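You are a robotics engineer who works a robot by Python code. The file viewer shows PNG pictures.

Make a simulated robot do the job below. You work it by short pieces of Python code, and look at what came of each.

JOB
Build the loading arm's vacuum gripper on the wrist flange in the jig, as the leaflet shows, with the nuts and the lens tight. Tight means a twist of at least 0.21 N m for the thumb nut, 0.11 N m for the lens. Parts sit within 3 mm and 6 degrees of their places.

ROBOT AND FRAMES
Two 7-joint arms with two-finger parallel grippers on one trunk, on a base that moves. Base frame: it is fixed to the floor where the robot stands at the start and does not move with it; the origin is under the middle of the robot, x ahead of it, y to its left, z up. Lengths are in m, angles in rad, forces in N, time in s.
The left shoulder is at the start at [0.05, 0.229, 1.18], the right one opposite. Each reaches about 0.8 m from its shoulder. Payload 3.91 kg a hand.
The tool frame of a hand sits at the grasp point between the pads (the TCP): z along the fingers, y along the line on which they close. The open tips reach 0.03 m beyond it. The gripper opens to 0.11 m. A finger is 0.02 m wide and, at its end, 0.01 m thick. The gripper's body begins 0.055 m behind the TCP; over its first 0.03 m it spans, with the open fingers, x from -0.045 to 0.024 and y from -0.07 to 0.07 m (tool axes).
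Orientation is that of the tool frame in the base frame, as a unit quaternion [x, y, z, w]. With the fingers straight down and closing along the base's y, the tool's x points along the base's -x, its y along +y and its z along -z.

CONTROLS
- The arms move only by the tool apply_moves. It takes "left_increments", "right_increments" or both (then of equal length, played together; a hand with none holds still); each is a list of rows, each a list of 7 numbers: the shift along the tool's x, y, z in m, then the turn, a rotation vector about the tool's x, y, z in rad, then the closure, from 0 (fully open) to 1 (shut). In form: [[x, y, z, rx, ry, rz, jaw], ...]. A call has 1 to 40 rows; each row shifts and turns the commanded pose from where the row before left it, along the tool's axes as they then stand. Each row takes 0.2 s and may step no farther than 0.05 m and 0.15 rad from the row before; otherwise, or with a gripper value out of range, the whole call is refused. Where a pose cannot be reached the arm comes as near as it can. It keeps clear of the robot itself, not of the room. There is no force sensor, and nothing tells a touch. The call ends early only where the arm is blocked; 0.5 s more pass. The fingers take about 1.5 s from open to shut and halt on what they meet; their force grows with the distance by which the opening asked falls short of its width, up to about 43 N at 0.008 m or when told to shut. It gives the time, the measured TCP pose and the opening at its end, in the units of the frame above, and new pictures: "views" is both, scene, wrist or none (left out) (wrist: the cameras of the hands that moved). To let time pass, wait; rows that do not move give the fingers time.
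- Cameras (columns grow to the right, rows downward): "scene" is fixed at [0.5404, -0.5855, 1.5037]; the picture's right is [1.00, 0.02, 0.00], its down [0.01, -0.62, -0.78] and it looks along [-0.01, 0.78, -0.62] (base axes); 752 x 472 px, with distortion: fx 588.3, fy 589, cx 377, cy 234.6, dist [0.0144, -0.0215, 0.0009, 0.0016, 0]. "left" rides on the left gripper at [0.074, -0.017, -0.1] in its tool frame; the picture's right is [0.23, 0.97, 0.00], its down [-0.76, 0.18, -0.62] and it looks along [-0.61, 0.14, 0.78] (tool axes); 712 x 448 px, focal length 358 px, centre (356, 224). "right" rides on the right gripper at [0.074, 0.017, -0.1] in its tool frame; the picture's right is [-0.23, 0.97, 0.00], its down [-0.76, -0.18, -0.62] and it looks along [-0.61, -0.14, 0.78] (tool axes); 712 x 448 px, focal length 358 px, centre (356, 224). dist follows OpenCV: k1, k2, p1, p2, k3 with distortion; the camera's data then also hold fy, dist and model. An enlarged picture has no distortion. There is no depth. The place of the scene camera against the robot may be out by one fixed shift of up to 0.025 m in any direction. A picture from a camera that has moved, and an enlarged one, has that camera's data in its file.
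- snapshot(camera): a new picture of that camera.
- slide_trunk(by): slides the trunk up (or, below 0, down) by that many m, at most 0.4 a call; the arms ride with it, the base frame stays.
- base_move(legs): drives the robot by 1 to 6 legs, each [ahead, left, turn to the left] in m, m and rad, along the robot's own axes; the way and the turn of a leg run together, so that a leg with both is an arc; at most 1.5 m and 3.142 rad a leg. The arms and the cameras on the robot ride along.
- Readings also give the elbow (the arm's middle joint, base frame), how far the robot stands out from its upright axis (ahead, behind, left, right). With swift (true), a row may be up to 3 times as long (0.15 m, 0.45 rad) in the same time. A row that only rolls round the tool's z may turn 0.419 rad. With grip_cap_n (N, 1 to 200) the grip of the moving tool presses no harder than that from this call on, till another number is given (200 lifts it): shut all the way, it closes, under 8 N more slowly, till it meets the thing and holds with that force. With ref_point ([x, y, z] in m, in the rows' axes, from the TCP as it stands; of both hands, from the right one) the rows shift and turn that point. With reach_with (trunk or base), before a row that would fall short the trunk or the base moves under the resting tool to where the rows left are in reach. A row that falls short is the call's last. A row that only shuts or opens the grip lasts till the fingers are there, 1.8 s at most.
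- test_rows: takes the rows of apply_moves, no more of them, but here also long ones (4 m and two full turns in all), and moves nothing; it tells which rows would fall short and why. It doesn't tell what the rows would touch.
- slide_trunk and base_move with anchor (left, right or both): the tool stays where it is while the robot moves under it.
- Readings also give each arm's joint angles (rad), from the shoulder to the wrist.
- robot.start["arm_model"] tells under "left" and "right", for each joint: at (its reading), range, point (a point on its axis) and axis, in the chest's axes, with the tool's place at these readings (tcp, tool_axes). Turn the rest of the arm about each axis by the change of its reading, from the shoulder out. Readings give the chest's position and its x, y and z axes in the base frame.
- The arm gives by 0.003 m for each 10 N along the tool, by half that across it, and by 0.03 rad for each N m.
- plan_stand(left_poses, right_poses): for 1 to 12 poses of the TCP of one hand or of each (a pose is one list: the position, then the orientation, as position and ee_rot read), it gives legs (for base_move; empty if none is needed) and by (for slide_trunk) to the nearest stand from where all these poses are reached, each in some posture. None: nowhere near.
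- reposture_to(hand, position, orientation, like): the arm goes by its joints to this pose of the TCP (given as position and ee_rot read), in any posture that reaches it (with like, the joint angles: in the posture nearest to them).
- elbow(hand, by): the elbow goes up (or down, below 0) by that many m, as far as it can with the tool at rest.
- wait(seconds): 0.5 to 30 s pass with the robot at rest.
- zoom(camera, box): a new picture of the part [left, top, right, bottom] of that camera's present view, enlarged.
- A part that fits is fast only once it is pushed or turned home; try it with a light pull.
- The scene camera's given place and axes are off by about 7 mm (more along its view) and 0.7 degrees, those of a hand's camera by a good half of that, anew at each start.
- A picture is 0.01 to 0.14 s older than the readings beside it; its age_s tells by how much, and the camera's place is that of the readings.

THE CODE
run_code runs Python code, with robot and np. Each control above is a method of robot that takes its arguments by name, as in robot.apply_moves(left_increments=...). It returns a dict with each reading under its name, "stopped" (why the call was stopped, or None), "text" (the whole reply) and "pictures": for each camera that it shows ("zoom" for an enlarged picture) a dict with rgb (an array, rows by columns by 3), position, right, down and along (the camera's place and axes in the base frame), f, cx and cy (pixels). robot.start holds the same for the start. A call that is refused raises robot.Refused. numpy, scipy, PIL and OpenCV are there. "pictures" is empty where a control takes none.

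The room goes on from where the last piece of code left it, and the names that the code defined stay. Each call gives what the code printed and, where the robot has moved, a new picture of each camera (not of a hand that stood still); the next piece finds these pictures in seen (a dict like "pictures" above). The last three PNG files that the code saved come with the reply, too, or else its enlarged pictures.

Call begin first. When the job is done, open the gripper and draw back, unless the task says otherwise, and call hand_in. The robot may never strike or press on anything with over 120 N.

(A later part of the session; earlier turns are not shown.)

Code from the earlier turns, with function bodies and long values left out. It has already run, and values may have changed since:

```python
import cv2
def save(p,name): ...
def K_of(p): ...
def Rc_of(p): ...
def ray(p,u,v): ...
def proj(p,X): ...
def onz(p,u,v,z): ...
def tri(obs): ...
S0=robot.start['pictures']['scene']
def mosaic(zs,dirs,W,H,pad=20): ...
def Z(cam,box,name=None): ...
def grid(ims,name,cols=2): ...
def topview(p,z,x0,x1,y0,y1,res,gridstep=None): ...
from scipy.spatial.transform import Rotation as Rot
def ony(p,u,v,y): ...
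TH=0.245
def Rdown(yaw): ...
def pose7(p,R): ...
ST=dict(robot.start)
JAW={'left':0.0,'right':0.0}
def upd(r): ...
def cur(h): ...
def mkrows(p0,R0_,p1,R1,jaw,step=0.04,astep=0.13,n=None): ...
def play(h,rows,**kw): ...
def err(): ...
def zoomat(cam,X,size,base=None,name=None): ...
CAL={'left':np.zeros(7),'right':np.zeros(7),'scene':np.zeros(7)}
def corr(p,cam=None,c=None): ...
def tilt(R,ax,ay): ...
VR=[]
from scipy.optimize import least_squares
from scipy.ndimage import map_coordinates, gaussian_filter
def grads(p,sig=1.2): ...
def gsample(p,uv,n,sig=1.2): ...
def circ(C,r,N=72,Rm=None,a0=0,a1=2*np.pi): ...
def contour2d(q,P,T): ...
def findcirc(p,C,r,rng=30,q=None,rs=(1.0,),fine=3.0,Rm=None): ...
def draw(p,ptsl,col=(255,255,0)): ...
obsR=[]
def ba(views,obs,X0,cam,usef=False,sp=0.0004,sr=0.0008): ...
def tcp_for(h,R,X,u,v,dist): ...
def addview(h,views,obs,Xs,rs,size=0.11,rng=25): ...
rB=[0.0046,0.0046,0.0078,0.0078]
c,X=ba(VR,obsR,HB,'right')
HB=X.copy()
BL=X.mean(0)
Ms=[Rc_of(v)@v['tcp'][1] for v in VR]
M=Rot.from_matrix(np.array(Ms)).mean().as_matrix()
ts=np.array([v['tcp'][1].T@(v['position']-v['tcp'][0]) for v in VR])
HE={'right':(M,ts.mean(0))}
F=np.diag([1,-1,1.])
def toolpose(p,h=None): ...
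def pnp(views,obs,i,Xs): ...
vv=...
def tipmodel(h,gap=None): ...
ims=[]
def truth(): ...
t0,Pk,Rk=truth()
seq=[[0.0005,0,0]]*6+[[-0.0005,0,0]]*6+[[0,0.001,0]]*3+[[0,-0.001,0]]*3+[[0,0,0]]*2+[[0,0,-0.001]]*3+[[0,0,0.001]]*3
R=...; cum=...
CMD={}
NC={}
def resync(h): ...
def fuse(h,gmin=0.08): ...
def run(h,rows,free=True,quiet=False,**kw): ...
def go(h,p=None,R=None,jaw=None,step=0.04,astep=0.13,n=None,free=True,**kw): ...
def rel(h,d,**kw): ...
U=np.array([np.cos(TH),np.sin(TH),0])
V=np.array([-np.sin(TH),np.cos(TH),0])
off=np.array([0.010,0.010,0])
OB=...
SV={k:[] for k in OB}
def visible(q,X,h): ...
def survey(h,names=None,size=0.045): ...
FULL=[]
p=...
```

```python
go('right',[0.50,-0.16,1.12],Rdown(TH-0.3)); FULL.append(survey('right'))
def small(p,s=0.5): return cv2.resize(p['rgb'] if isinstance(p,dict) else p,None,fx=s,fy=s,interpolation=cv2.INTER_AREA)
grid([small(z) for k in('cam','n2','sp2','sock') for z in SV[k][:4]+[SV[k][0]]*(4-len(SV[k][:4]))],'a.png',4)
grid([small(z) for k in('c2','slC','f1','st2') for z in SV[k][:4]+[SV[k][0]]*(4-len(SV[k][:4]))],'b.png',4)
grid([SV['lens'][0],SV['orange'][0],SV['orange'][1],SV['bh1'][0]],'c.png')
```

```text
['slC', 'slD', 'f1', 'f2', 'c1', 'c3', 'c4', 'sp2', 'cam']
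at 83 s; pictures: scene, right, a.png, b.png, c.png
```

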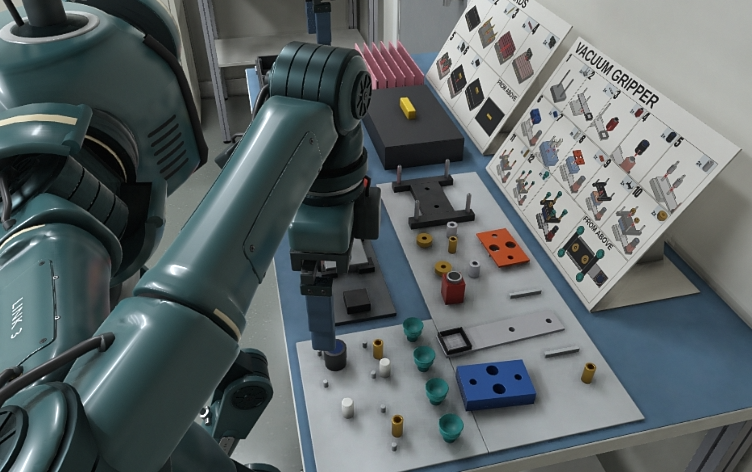

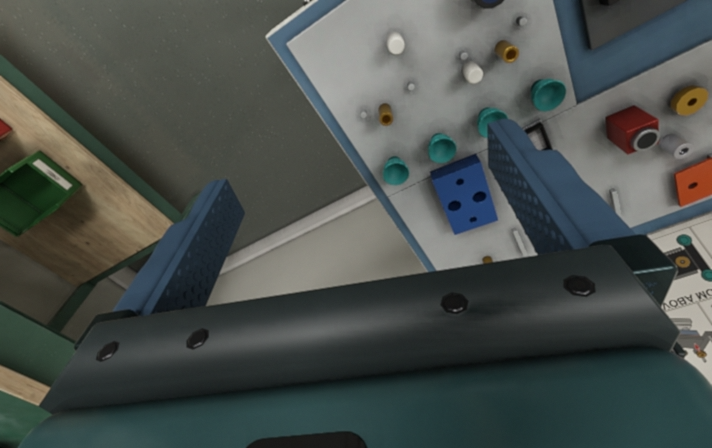

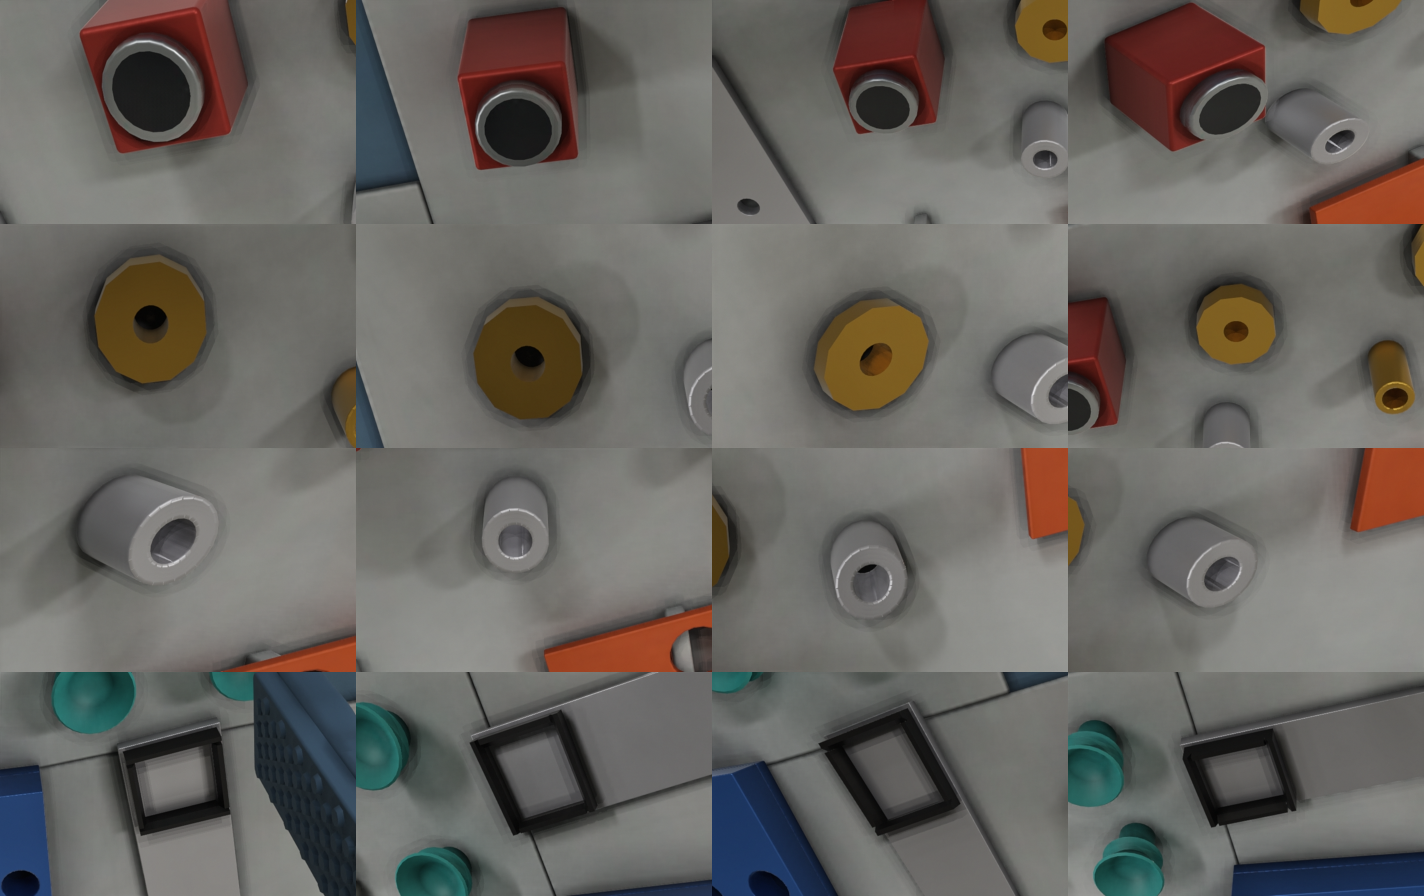

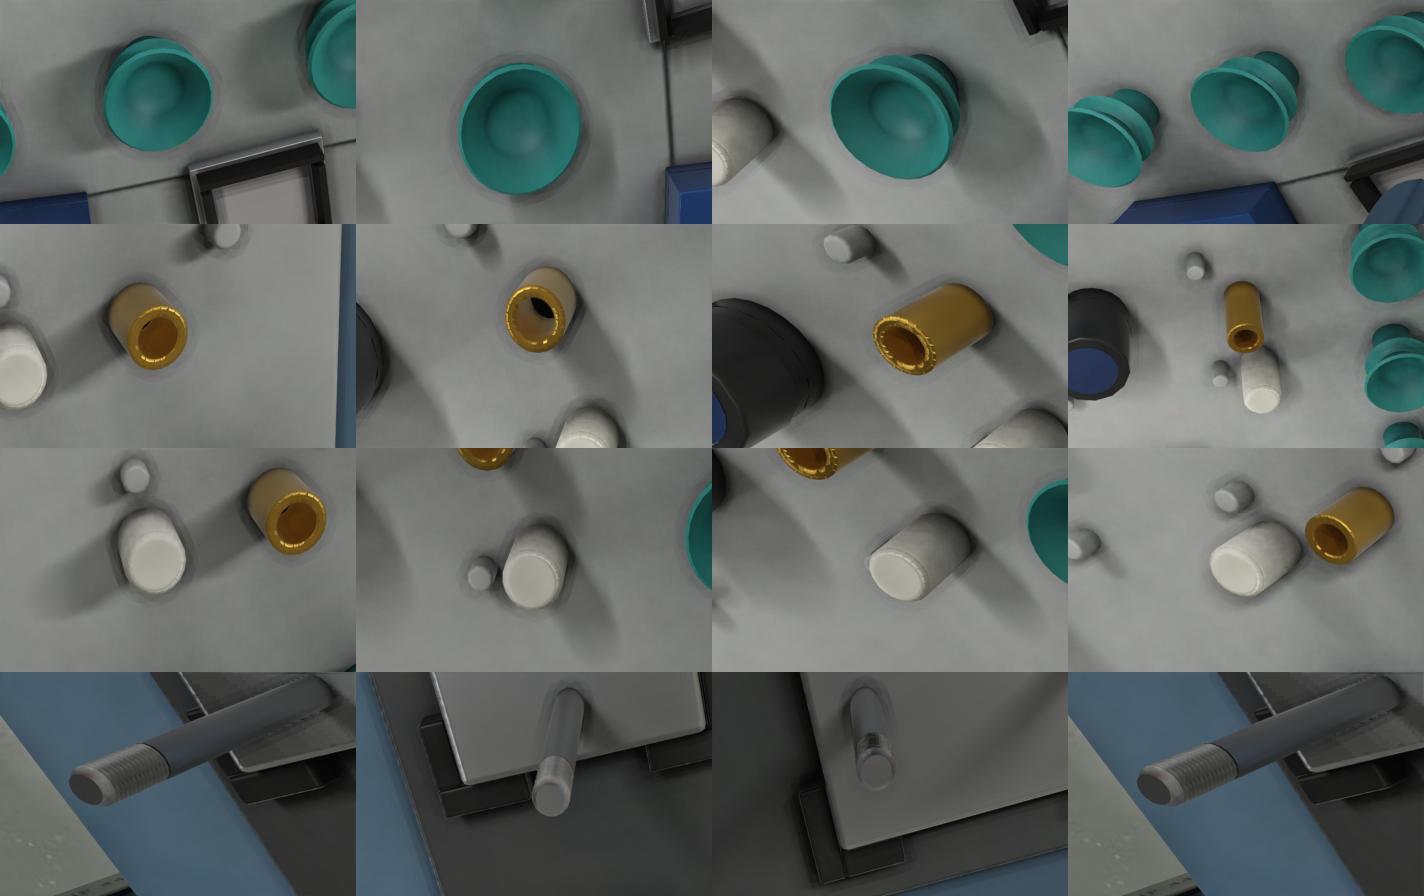

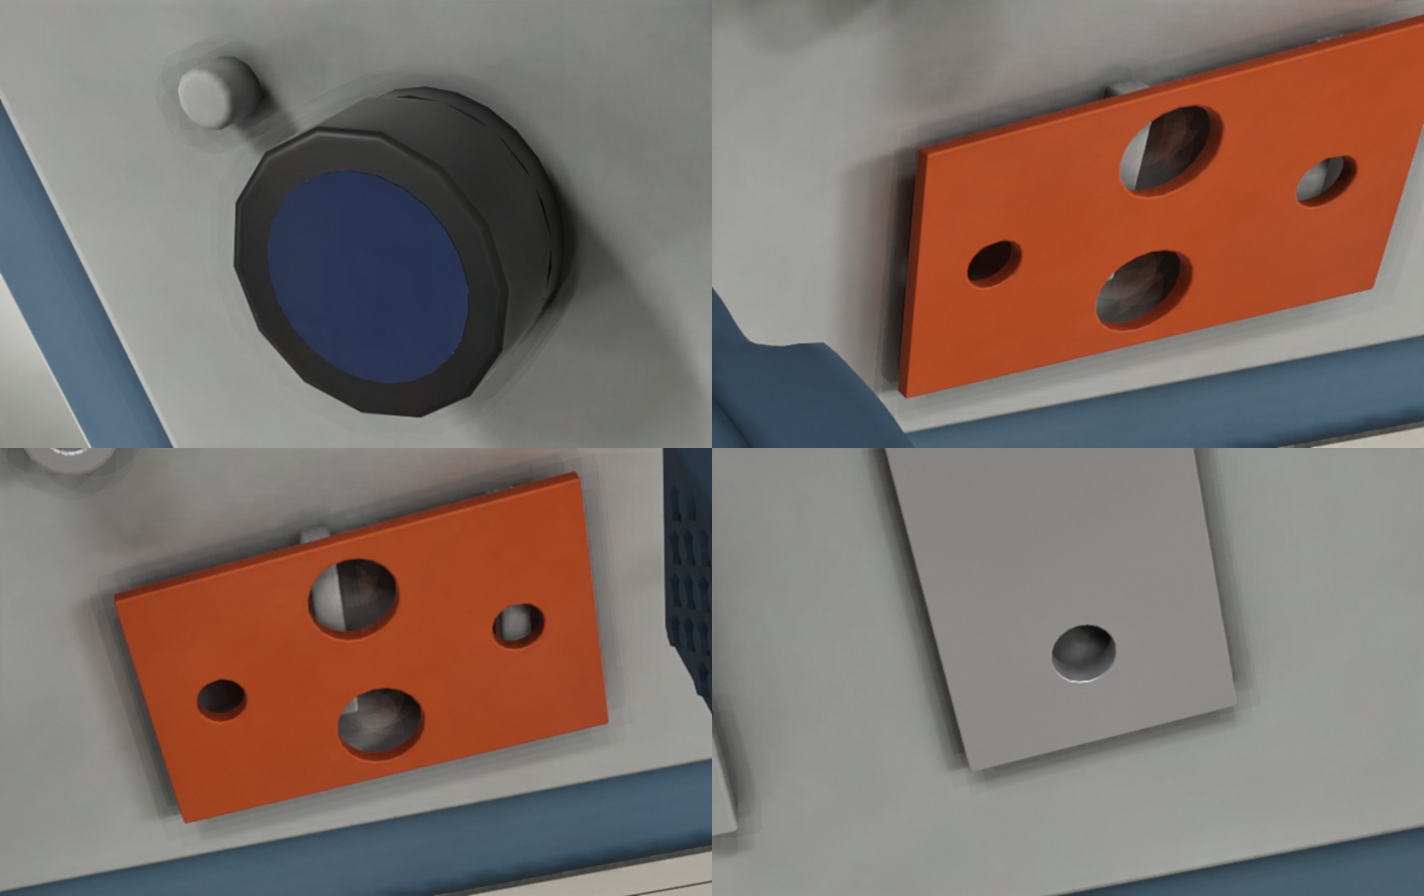

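```python
def scoremap(p,q,C,rs,rng,stp=2):
    uv=[];n=[]
    for r in rs:
        a,b=contour2d(q,*circ(C,r,40)); uv.append(a);n.append(b)
    uv=np.vstack(uv);n=np.vstack(n)
    g=np.arange(-rng,rng+1,stp,dtype=float); D=np.stack(np.meshgrid(g,g),-1).reshape(-1,2)
    sc=np.concatenate([np.sqrt(gsample(p,uv[None]+D[i:i+20000,None],n[None],1.5)).mean(1) for i in range(0,len(D),20000)])
    return sc.reshape(len(g),len(g)),g
def mvfit(views,C,rs,box=(0.007,0.007,0.007),verbose=True,zfix=None,fine=3.0):
    C=np.array(C,float); qs=[corr(v) for v in views]
    if zfix is not None: C[2]=zfix; box=(box[0],box[1],0)
    G=np.stack(np.meshgrid(*[np.arange(-b,b+1e-9,0.0004) for b in box]),-1).reshape(-1,3)+C
    tot=np.zeros(len(G))
    for v,q in zip(views,qs):
        d=proj(q,G)-proj(q,C); rng=int(min(abs(d).max()+4,170))//2*2
        sm,g=scoremap(v,q,C,rs,rng); sm=cv2.dilate(sm.astype(np.float32),np.ones((3,3)))*0.7+0.3*sm
        tot+=map_coordinates(sm,[(d[:,1]+rng)/2,(d[:,0]+rng)/2],order=1,cval=0)
    C=G[tot.argmax()]
    ob=[];rr=[];ims=[]
    for v,q in zip(views,qs):
        f=findcirc(v,C,rs[0],rng=7,q=q,rs=(0.96,1,1.04),fine=fine); ob.append((q,*f['uv'])); rr.append(f['r']); ims.append(draw(v,[f['pts']]))
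    if len(views)>1 and zfix is None: X,res=tri(ob)
    else:
        X=np.mean([onz(*o,C[2]) for o in ob],0); res=[proj(o[0],X)-o[1:] for o in ob]
    rmm=[float(np.round(np.linalg.norm(e)*((X-o[0]['position'])@o[0]['along'])/o[0]['f']*1e3,1)) for e,o in zip(res,ob)]
    if verbose: print(X.round(4),'r',(np.array(rr)*1e3).round(1),'res mm',rmm)
    return X,ims,ob
RAD=dict(slA=[.0068,.0042],slB=[.0068,.0042],slC=[.0068,.0042],slD=[.0068,.0042],f1=[.006,.0075],f2=[.006,.0075],lens=[.011],c1=[.015],c2=[.015],c3=[.015],c4=[.015],n1=[.0135,.0042],n2=[.0135,.0042],sp1=[.0047,.0088],sp2=[.0047,.0088],cam=[.0095],bh1=[.0047],bh2=[.0047],st2=[.003,.004])
FIT={};IM={}
for k in RAD:
    if len(SV[k])>=2:
        print(k,len(SV[k]),end=' '); FIT[k],IM[k],_=mvfit(SV[k],OB[k],RAD[k],box=(0.007,0.007,0.009))
grid([small(IM[k][i],0.4) for k in IM for i in (0,1)],'a.png',6)
```

```text
slA 2 [ 0.8214 -0.065   0.8814] r [7.1 6.6] res mm [1.0, 0.7]
slB 2 [0.6617 0.2043 0.8811] r [7.2 7. ] res mm [0.6, 0.6]
slC 6 [ 0.5418 -0.0304  0.8814] r [6.9 6.7 6.5 6.7 6.5 6.9] res mm [0.5, 0.8, 0.7, 0.3, 0.7, 1.1]
slD 4 [ 0.5685 -0.1516  0.8811] r [6.7 6.2 6.4 6.8] res mm [0.2, 1.3, 1.1, 0.9]
f1 5 [ 0.5516 -0.0619  0.8801] r [6.3 6.2 6.3 5.8 6.8] res mm [0.7, 0.9, 0.4, 1.2, 1.2]
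f2 2 [ 0.5045 -0.1263  0.882 ] r [6.4 6.3] res mm [0.8, 0.8]
c1 5 [0.5905 0.004  0.8815] r [15.  15.7 14.2 15.6 14.9] res mm [0.7, 1.0, 0.4, 1.6, 1.5]
c2 4 [ 0.6047 -0.049   0.8821] r [14.9 15.  14.9 15.5] res mm [0.7, 1.3, 0.7, 2.0]
c3 3 [ 0.6171 -0.1031  0.8841] r [14.2 14.3 14.2] res mm [0.7, 0.9, 1.0]
c4 3 [ 0.6308 -0.1562  0.8842] r [14.2 14.3 14.3] res mm [0.8, 1.0, 1.1]
n2 4 [0.6429 0.1459 0.869 ] r [13.8 13.7 13.7 14.1] res mm [1.3, 0.7, 0.3, 1.2]
sp1 2 [0.6664 0.247  0.8699] r [4.7 5.2] res mm [0.3, 0.3]
sp2 6 [0.6929 0.1418 0.8779] r [4.9 4.6 4.6 4.5 5.  4.4] res mm [0.8, 0.5, 1.1, 1.0, 1.3, 1.1]
cam 4 [0.6534 0.0877 0.9003] r [ 8.9  8.9 10.   8.9] res mm [1.0, 0.4, 1.2, 1.2]
bh2 3 [0.7327 0.0207 0.8622] r [4.5 4.5 4.5] res mm [0.8, 0.5, 0.2]
st2 3 [0.4776 0.1524 0.9521] r [3.1 2.9 3.2] res mm [0.4, 0.2, 0.2]
at 83 s; pictures: a.png
```

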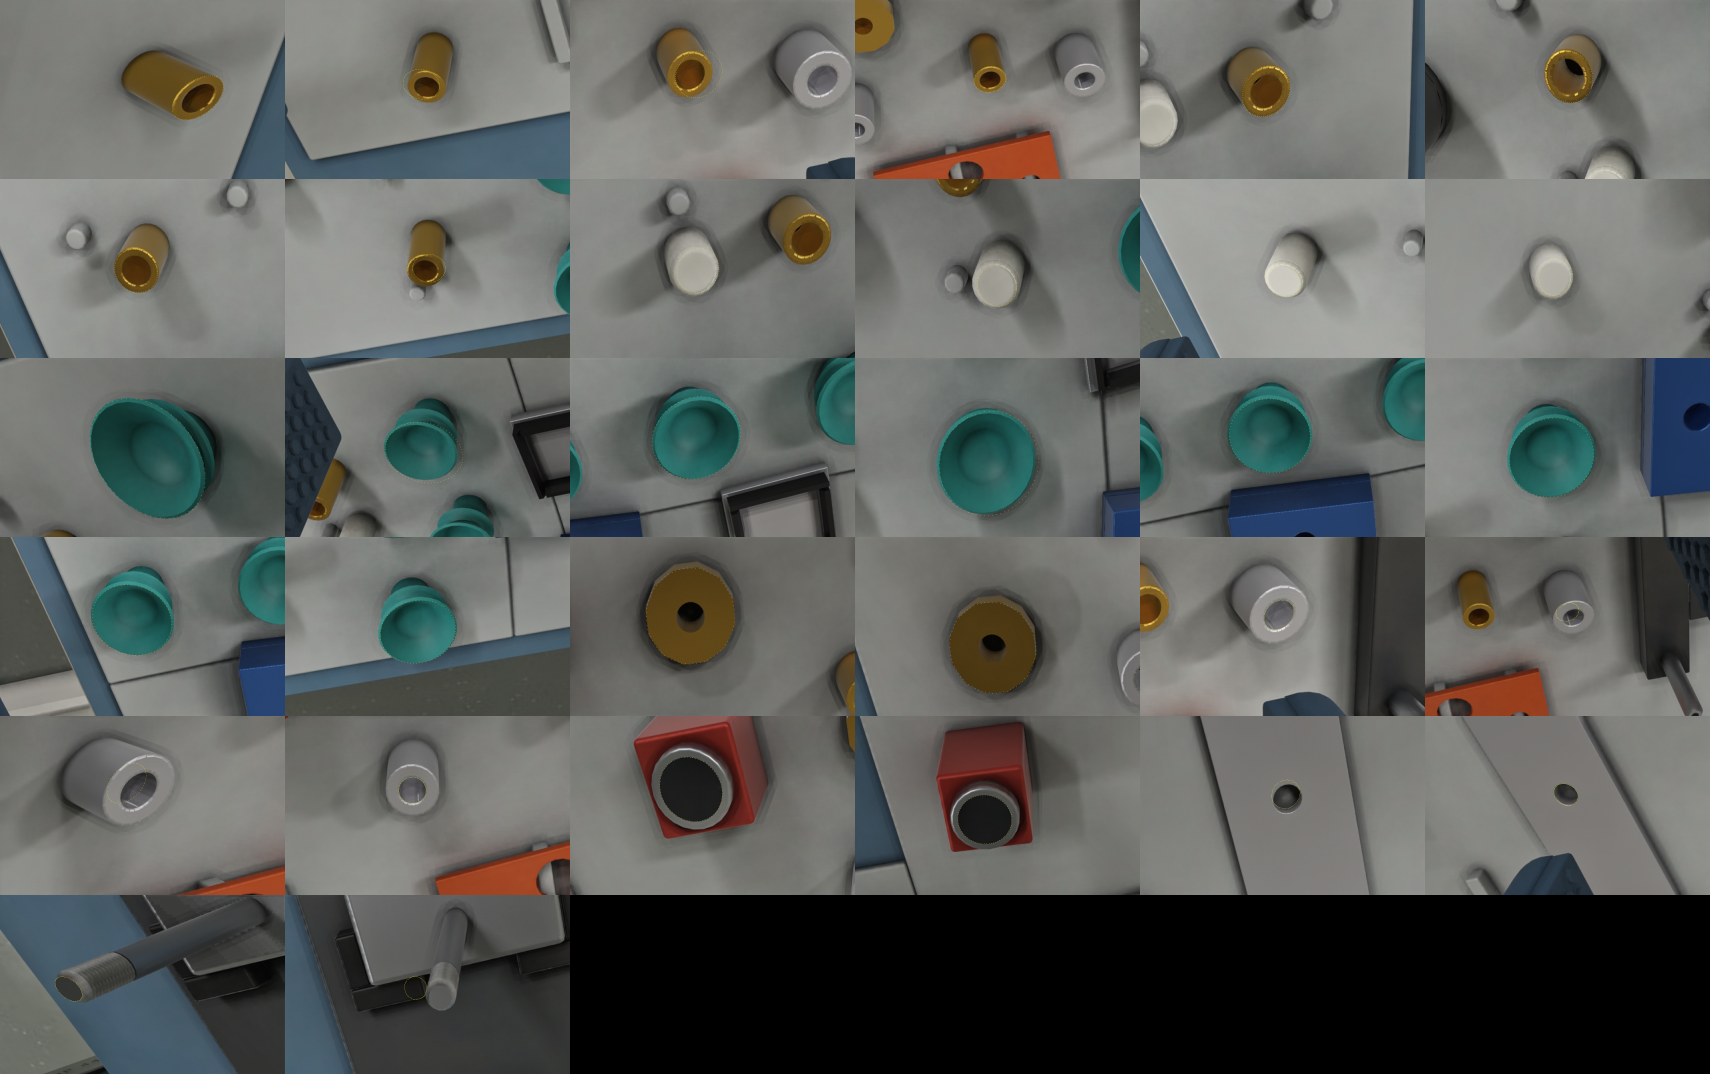

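```python
for k in ('slA','slB','slC','slD','f1','f2','c1','c2','c3','c4','n2','cam','bh2'): OB[k]=FIT[k]
OB['sp2']=np.array([0.6929,0.1418,0.879])
OB['n1'],im,_=mvfit(SV['n1'],OB['n1'],RAD['n1'],zfix=0.869)
go('right',[0.62,-0.25,1.12],Rdown(TH-0.3))
TG=np.array([0.635,0.15,0.88])
planL=[(TH,0,0,350,130,0.3),(1.0,0,0,340,130,0.29),(1.8,0,0,340,130,0.28),(1.3,0,0.35,340,170,0.27),(1.3,0,-0.3,340,110,0.3),(0.3,0.3,0,340,130,0.28),(0.3,0,0,560,90,0.33),(0.3,0,0,340,130,0.42),(-0.5,0,0,340,130,0.28),(-0.5,0,-0.35,340,110,0.29),(-1.3,0,0,340,130,0.28),(0.6,0,0,150,70,0.33)]
PL=[]
for yaw,ax,ay,u,v,d in planL:
    R=tilt(Rdown(yaw),ax,ay); p=tcp_for('left',R,TG,u,v,d); w=p-R[:,2]*0.19
    sh=np.array(ST['chest position'])+0.05*U+0.229*V
    PL.append((p,R)); print(p.round(3),(p+R[:,2]*0.03).round(3),np.linalg.norm(w-sh).round(3))
```

```text
[0.6137 0.2212 0.869 ] r [13.7] res mm [0.0]
[0.593 0.133 1.054] [0.593 0.133 1.024] 0.483
[0.61  0.115 1.045] [0.61  0.115 1.015] 0.504
[0.641 0.111 1.036] [0.641 0.111 1.006] 0.533
[0.634 0.139 1.026] [0.631 0.129 0.998] 0.518
[0.608 0.07  1.042] [0.61  0.078 1.014] 0.531
[0.583 0.185 1.028] [0.586 0.177 0.999] 0.429
[0.701 0.008 1.057] [0.701 0.008 1.027] 0.631
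[0.545 0.118 1.164] [0.545 0.118 1.134] 0.472
[0.602 0.171 1.036] [0.602 0.171 1.006] 0.478
[0.562 0.196 1.03 ] [0.571 0.191 1.002] 0.37
[0.627 0.188 1.036] [0.627 0.188 1.006] 0.499
[0.521 0.253 1.062] [0.521 0.253 1.032] 0.387
at 84 s; pictures: scene, right
```

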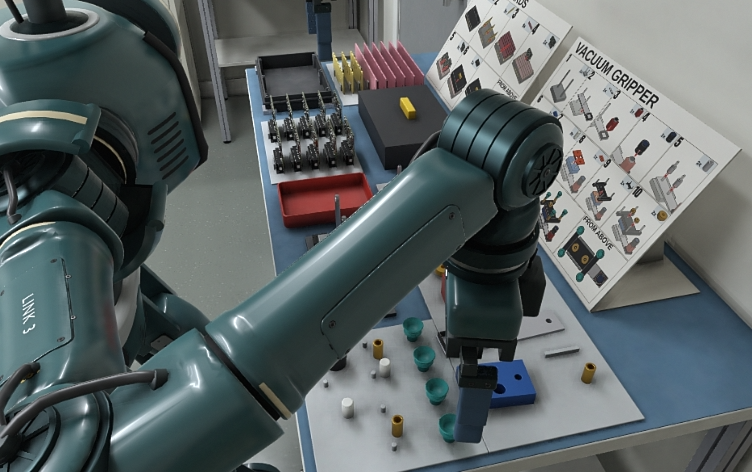

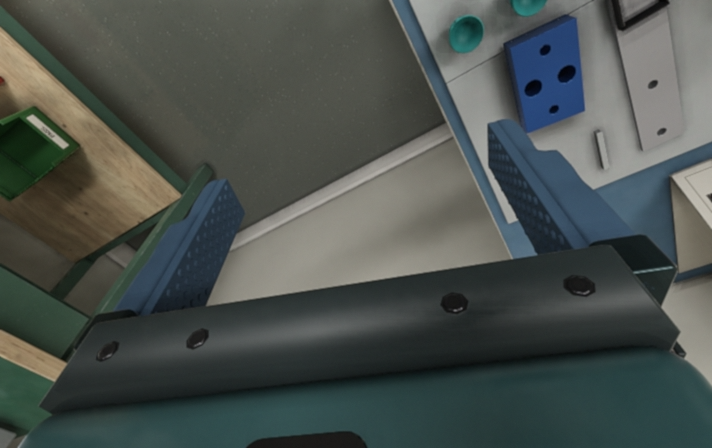

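```python
go('right',[0.38,-0.27,1.10],Rdown(TH-0.6)); print(ST['right_joint angles'],ST['right_elbow'])
PL[6]=(np.array([0.63,0.04,1.06]),Rdown(0.3))
LV=[]
for p,R in PL:
    go('left',p,R); 
    b=robot.snapshot(camera='left')['pictures']['left']; b['cam']='left'; q=corr(b); d={'full':b}
    for k in ('n1','n2','cam','slB','sp1','sp2','st1','st2','fh1','fh2','orange'):
        if visible(q,OB[k],'left'): d[k]=zoomat('left',OB[k],0.05 if k!='orange' else 0.09,base=b)
    LV.append(d); print(err(),list(d)[1:])
grid([small(d['full'],0.6) for d in LV],'a.png',4)
```

```text
!! ['right hand out of reach, approached as far as the arm can: row 7 (row 7: joint 4, 6 at its end (1 is at the shoulder); short by 0.029 m and 0.035 rad)'] None err mm [31.4  0.6  2. ] mrad [ 2.3  1.6 35.6]
Traceback (most recent call last):
  File "code20", line 1, in <module>
    go('right',[0.38,-0.27,1.10],Rdown(TH-0.6)); print(ST['right_joint angles'],ST['right_elbow'])
    ~~^^^^^^^^^^^^^^^^^^^^^^^^^^^^^^^^^^^^^^^^^
  File "code16", line 27, in go
    return run(h,mkrows(p0,R0_,p,R,JAW[h],step,astep,n),free=free,**kw)
  File "code16", line 20, in run
    print('!!',bad,r.get('stopped'),err()); resync(h); raise RuntimeError('move fell short')
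                                                       ^^^^^^^^^^^^^^^^^^^^^^^^^^^^^^^^^^^^^
RuntimeError: move fell short
at 86 s; pictures: scene, right
```

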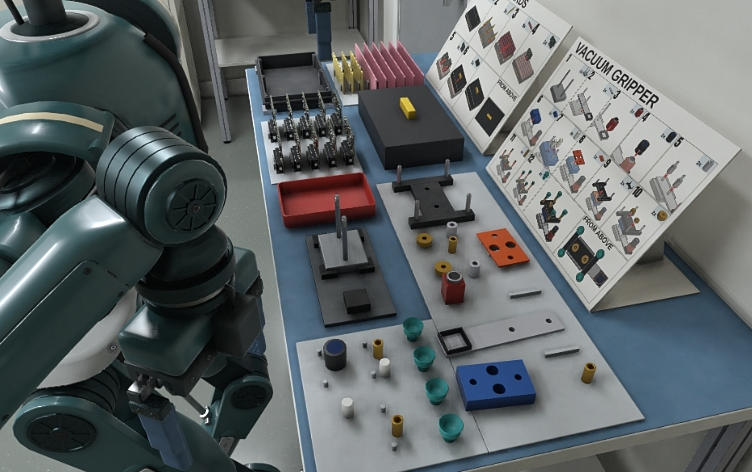

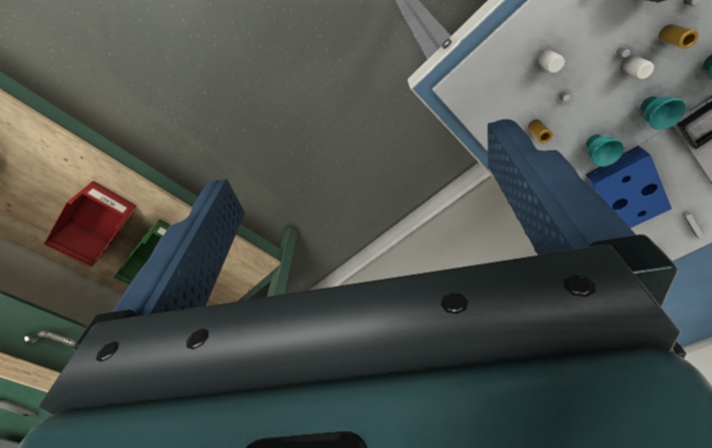

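```python
print(ST['right_joint angles'],ST['right_elbow'])
CAL['scene']=np.r_[Rc_of(S0)@np.array([0.010,0.008,0.003]),0,0,0,0]
SC={k:zoomat('scene',OB[k],0.05) for k in OB}
SC['blue']=zoomat('scene',BL,0.05)
PL[6]=(np.array([0.63,0.04,1.06]),Rdown(0.3))
LV=[]
for p,R in PL:
    go('left',p,R); 
    b=robot.snapshot(camera='left')['pictures']['left']; b['cam']='left'; q=corr(b); d={'full':b}
    for k in ('n1','n2','cam','slB','sp1','sp2','st1','st2','fh1','fh2','orange'):
        if visible(q,OB[k],'left'): d[k]=zoomat('left',OB[k],0.05 if k!='orange' else 0.09,base=b)
    LV.append(d); print(err(),list(d)[1:])
grid([small(d['full'],0.6) for d in LV],'a.png',4)
```

```text
[1.852, 1.993, -1.222, 2.513, -1.122, 2.011, -1.976] [0.2206, -0.4562, 1.1552]
!! ['left hand out of reach, approached as far as the arm can: row 4 (row 4: joint 1, 2 at its end (1 is at the shoulder); short by 0.006 m and 0.0 rad)'] None err mm [-81.7 118.7  65.5] mrad [0.  0.  3.7]
Traceback (most recent call last):
  File "code21", line 8, in <module>
    go('left',p,R);
    ~~^^^^^^^^^^^^
  File "code16", line 27, in go
    return run(h,mkrows(p0,R0_,p,R,JAW[h],step,astep,n),free=free,**kw)
  File "code16", line 20, in run
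    print('!!',bad,r.get('stopped'),err()); resync(h); raise RuntimeError('move fell short')
                                                       ^^^^^^^^^^^^^^^^^^^^^^^^^^^^^^^^^^^^^
RuntimeError: move fell short
at 87 s; pictures: scene, left, 321_zoom.png, 322_zoom.png, 323_zoom.png
```

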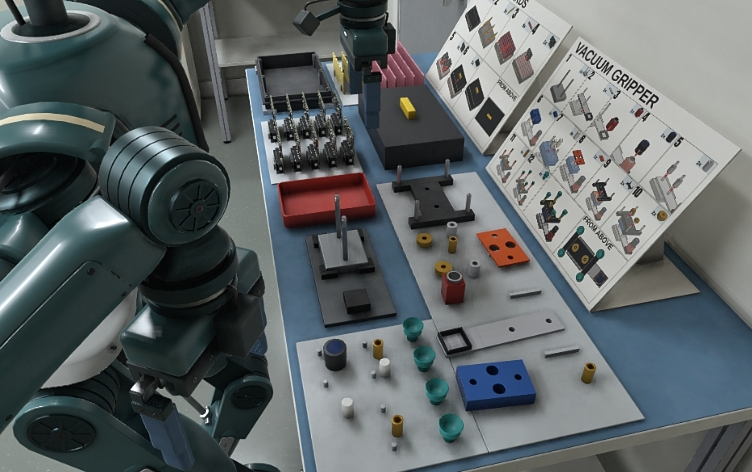

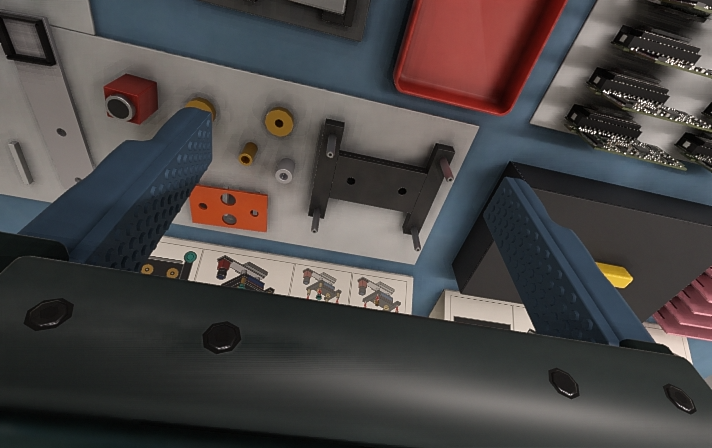

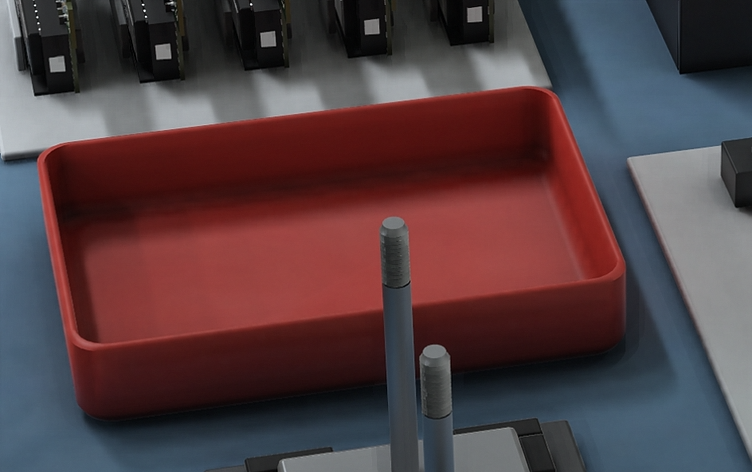

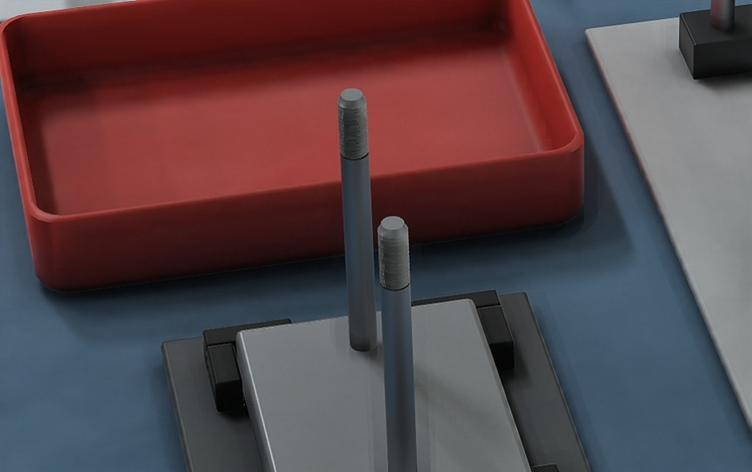

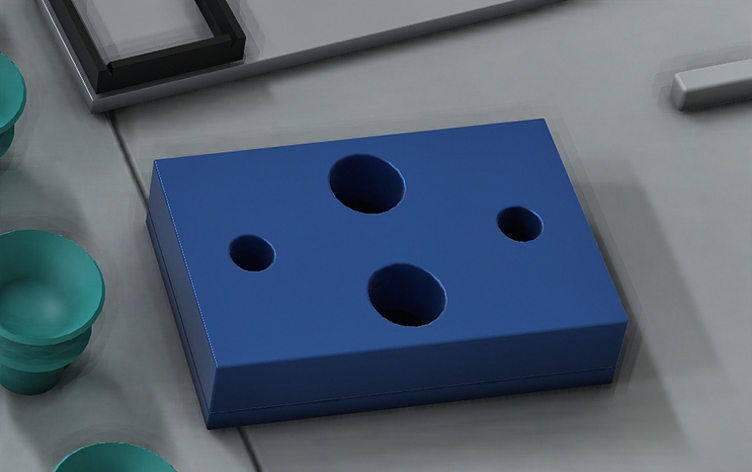

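```python
print(ST['left_joint angles'])
go('left',[0.46,0.34,1.18],Rdown(TH)); print(err(),ST['left_joint angles'])
p7=pose7([0.50,0.30,1.18],Rdown(TH))
try:
    r=upd(robot.reposture_to(hand='left',position=p7[:3],orientation=p7[3:],like=[2.2,0.7,-1.8,1.9,2.1,-1.6,0.9])); print(r['text'])
    resync('left')
except robot.Refused as e: print(e)
```

```text
[-1.147, 2.564, 1.492, 1.876, 1.953, -1.613, 1.295]
err mm [ 1.2  0.1 -0.2] mrad [-5.2 -6.7 -8.4] [-0.805, 2.288, 1.292, 1.962, 2.142, -1.67, 1.059]
time_s: 94.3
left_position: [0.5013, 0.2994, 1.1797]
left_ee_rot: [-0.122, 0.992, -0.001, 0.001]
left_finger_gap: 0.1101
left_joint angles: [2.215, 0.679, -1.752, 1.82, 2.107, -1.676, 1.121]
left_elbow: [0.2969, 0.517, 1.3266]
right_position: [0.4114, -0.2696, 1.1022]
right_ee_rot: [0.158, 0.987, 0.0, -0.002]
right_finger_gap: 0.1097
right_joint angles: [1.864, 1.986, -1.223, 2.508, -1.114, 2.021, -1.97]
right_elbow: [0.2259, -0.4587, 1.1546]
trunk travel left (down, up): [-0.4, 0.103]
robot x, y, heading: [0.1478, 0.0611, 0.245]
stands out: [0.444, 0.295, 0.472, 0.586]
chest position: [0.1493, 0.059, 1.1776]
chest axes: [[0.9696, 0.2447, 0.0], [-0.2447, 0.9696, 0.0], [0.0, 0.0, 1.0]]
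at 94 s; pictures: scene, left
```

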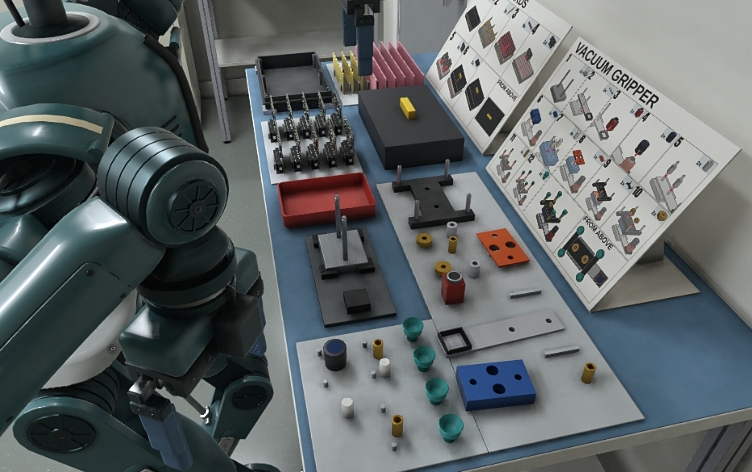

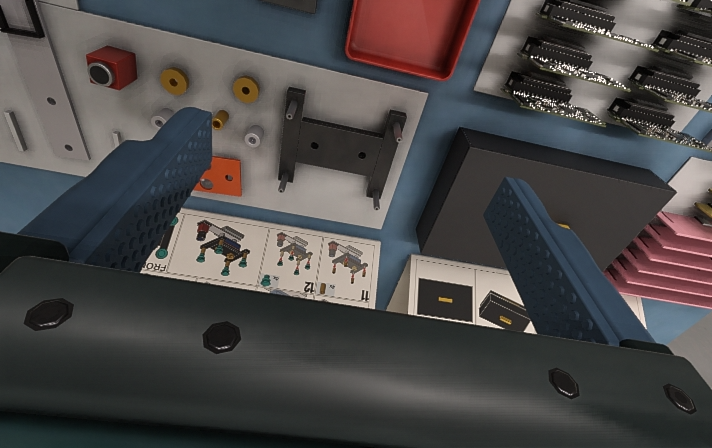

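```python
PL[2]=(PL[2][0],Rdown(1.55))
LV=[]
for p,R in PL:
    try: go('left',p,R)
    except RuntimeError: pass
    b=robot.snapshot(camera='left')['pictures']['left']; b['cam']='left'; q=corr(b); d={'full':b}
    for k in ('n1','n2','cam','slB','sp1','sp2','st1','st2','fh1','fh2','orange'):
        if visible(q,OB[k],'left'): d[k]=zoomat('left',OB[k],0.05 if k!='orange' else 0.09,base=b)
    LV.append(d); print(err(),list(d)[1:],ST['left_joint angles'])
grid([small(d['full'],0.55) for d in LV],'a.png',4)
```

```text
err mm [-1.6  2.5 -2.7] mrad [ 5.2  6.7 -0.3] ['n1', 'n2', 'cam', 'slB', 'sp1', 'sp2'] [1.932, 0.108, -1.831, 1.463, 1.96, -1.408, 1.272]
err mm [-1.1 -1.2  0.9] mrad [1.8 1.  0.6] ['n1', 'n2', 'cam', 'slB', 'sp1', 'sp2', 'st2', 'orange'] [1.965, 0.002, -1.918, 1.337, 2.046, -1.356, 1.965]
err mm [-0.9 -0.5  1.9] mrad [ 1.4 -1.4  1. ] ['n1', 'n2', 'cam', 'slB', 'sp1', 'sp2'] [1.939, -0.08, -1.981, 1.157, 2.094, -1.347, 2.405]
err mm [-2.3  0.6  0.2] mrad [-0.5 -4.   3.6] ['n2', 'cam', 'sp2'] [1.806, 0.168, -1.869, 1.26, 2.194, -1.239, 2.007]
err mm [-1.4  0.3  1.4] mrad [ 3.4 -2.9  2.1] ['n1', 'n2', 'cam', 'slB', 'sp1', 'sp2', 'fh2'] [2.026, -0.298, -2.016, 1.171, 2.007, -1.477, 2.363]
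err mm [0.2 0.4 0.9] mrad [-2.  -2.2 -3.4] ['n1', 'n2', 'cam', 'slB', 'sp1', 'sp2'] [1.874, 0.44, -1.864, 1.717, 1.925, -1.089, 1.229]
err mm [ 1.   1.7 -1. ] mrad [-0.9  5.9 -0.9] ['n1', 'n2', 'cam', 'sp2'] [1.892, -0.246, -1.822, 0.993, 2.018, -1.48, 1.23]
err mm [ 0.5 -0.6  0.1] mrad [-4.  -0.6 -0.9] ['n1', 'n2', 'cam', 'slB', 'sp1', 'sp2', 'st1', 'orange'] [2.152, 0.126, -1.717, 1.501, 2.152, -1.552, 1.377]
err mm [ 1.3  0.2 -0.6] mrad [-4.8  5.4 -3.5] ['n1', 'n2', 'cam', 'slB', 'sp1', 'sp2', 'fh1', 'fh2', 'orange'] [1.855, 0.199, -1.805, 1.468, 1.876, -1.429, 0.461]
err mm [-0.   0.7 -0.9] mrad [ 3.2 -5.9 -2.3] ['n1', 'n2', 'cam', 'slB', 'sp1', 'sp2', 'fh2', 'orange'] [1.885, 0.513, -1.826, 1.974, 1.546, -1.107, 0.733]
err mm [-0.7 -0.8 -0. ] mrad [-1.6  1.2 -2.6] ['n2', 'cam', 'slB', 'sp1', 'sp2', 'st2', 'orange'] [1.806, 0.197, -1.765, 1.36, 1.833, -1.478, -0.422]
err mm [ 2.2 -0.3 -1.4] mrad [-0.6  1.9 -1.4] ['n1', 'n2', 'cam', 'sp2', 'fh1', 'fh2'] [2.096, 0.52, -1.963, 1.892, 1.977, -1.335, 1.585]
at 115 s; pictures: scene, left, a.png
```

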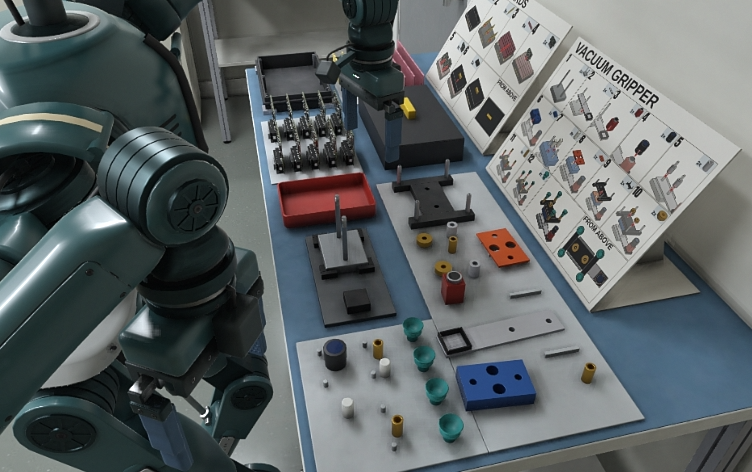

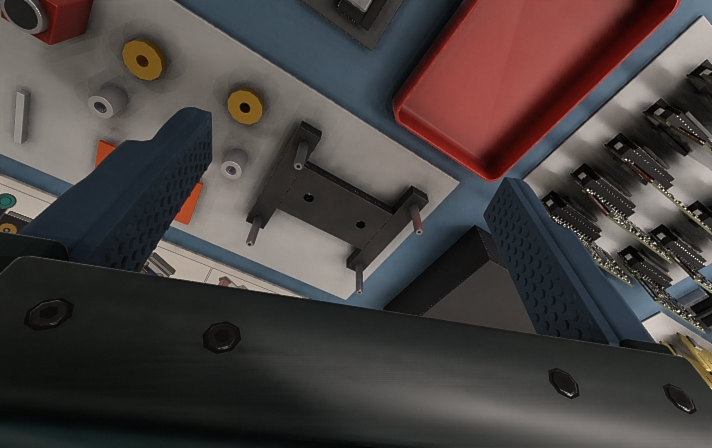

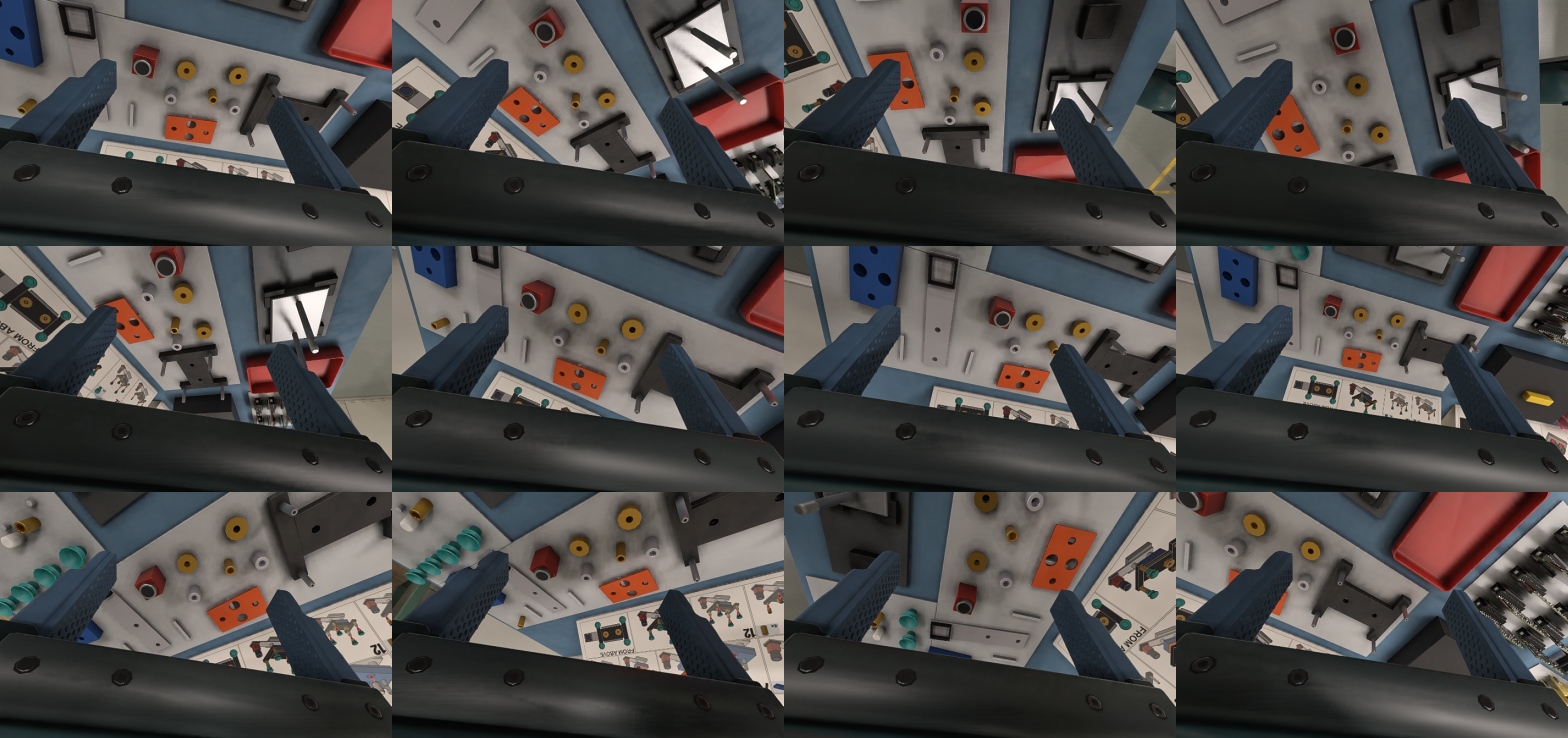

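```python
def find1(p,C,rs,rng=60,fine=2.5,q=None):
    q=q or corr(p); sm,g=scoremap(p,q,C,rs,rng); k=np.unravel_index(sm.argmax(),sm.shape)
    q2=dict(q); q2['cx']+=g[k[1]]; q2['cy']+=g[k[0]]
    return findcirc(p,C,rs[0],rng=2,q=q2,fine=fine)
RAD.update(cam=[.0089,.0112],n1=[.0042,.0138],n2=[.0042,.0138],sp1=[.0046,.0088],sp2=[.0046,.0088])
OB['sp1']=np.array([0.665,0.243,0.879])
OBS=[]  # (pic, posekey, name, uv)
ims=[]
for i,d in enumerate(LV):
    for k in ('cam','n1','n2','sp1','sp2'):
        if k in d:
            f=find1(d[k],OB[k],RAD[k],70); OBS.append((d[k],('L',i),k,f['uv']))
            u,v=f['uv'].astype(int); im=cv2.copyMakeBorder(draw(d[k],[f['pts']]),90,90,90,90,0); ims.append(im[v+10:v+170,u+10:u+170])
grid(ims,'a.png',10)
```

```text
at 115 s; pictures: a.png
```

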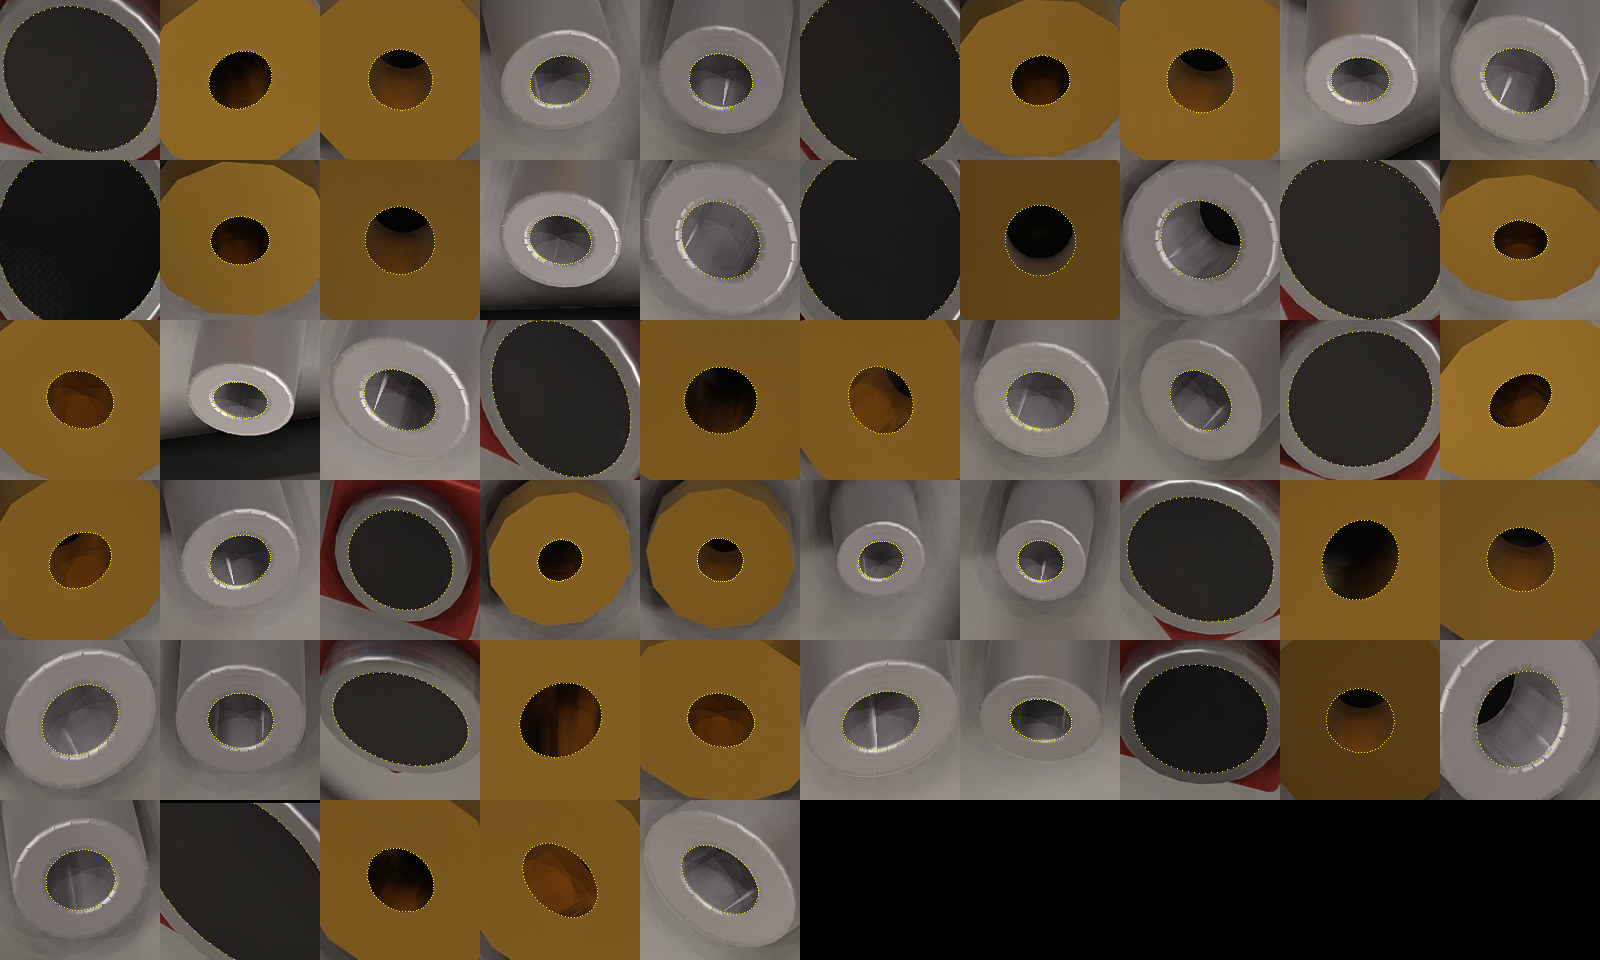

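```python
for i,j,uv in obsR: OBS.append((VR[i],None,'b%d'%j,uv))
for j in range(4): OB['b%d'%j]=HB[j]; RAD['b%d'%j]=[rB[j]]
RAD.update(lens=[.011],fh1=[.0046],fh2=[.0046],bh1=[.0046],bh2=[.0046])
for k in('slA','slB','slC','slD'): RAD[k]=[.0042,.0068]
ims=[]
def crop(p,f,n=80):
    u,v=f['uv'].astype(int); im=cv2.copyMakeBorder(draw(p,[f['pts']]),n+40,n+40,n+40,n+40,0); return im[v+40:v+40+2*n,u+40:u+40+2*n]
NEW=[]
for k in ('cam','n1','n2','sp1','sp2'):
    for z in SV[k]:
        f=find1(z,OB[k],RAD[k],40); NEW.append((z,None,k,f['uv'])); ims.append(crop(z,f))
    f=find1(SC[k],OB[k],RAD[k],40); NEW.append((SC[k],None,k,f['uv'])); ims.append(crop(SC[k],f))
for j in range(4):
    k='b%d'%j; f=find1(SC['blue'],OB[k],RAD[k],24); NEW.append((SC['blue'],None,k,f['uv'])); ims.append(crop(SC['blue'],f))
grid(ims,'a.png',10)
```

```text
at 115 s; pictures: a.png
```

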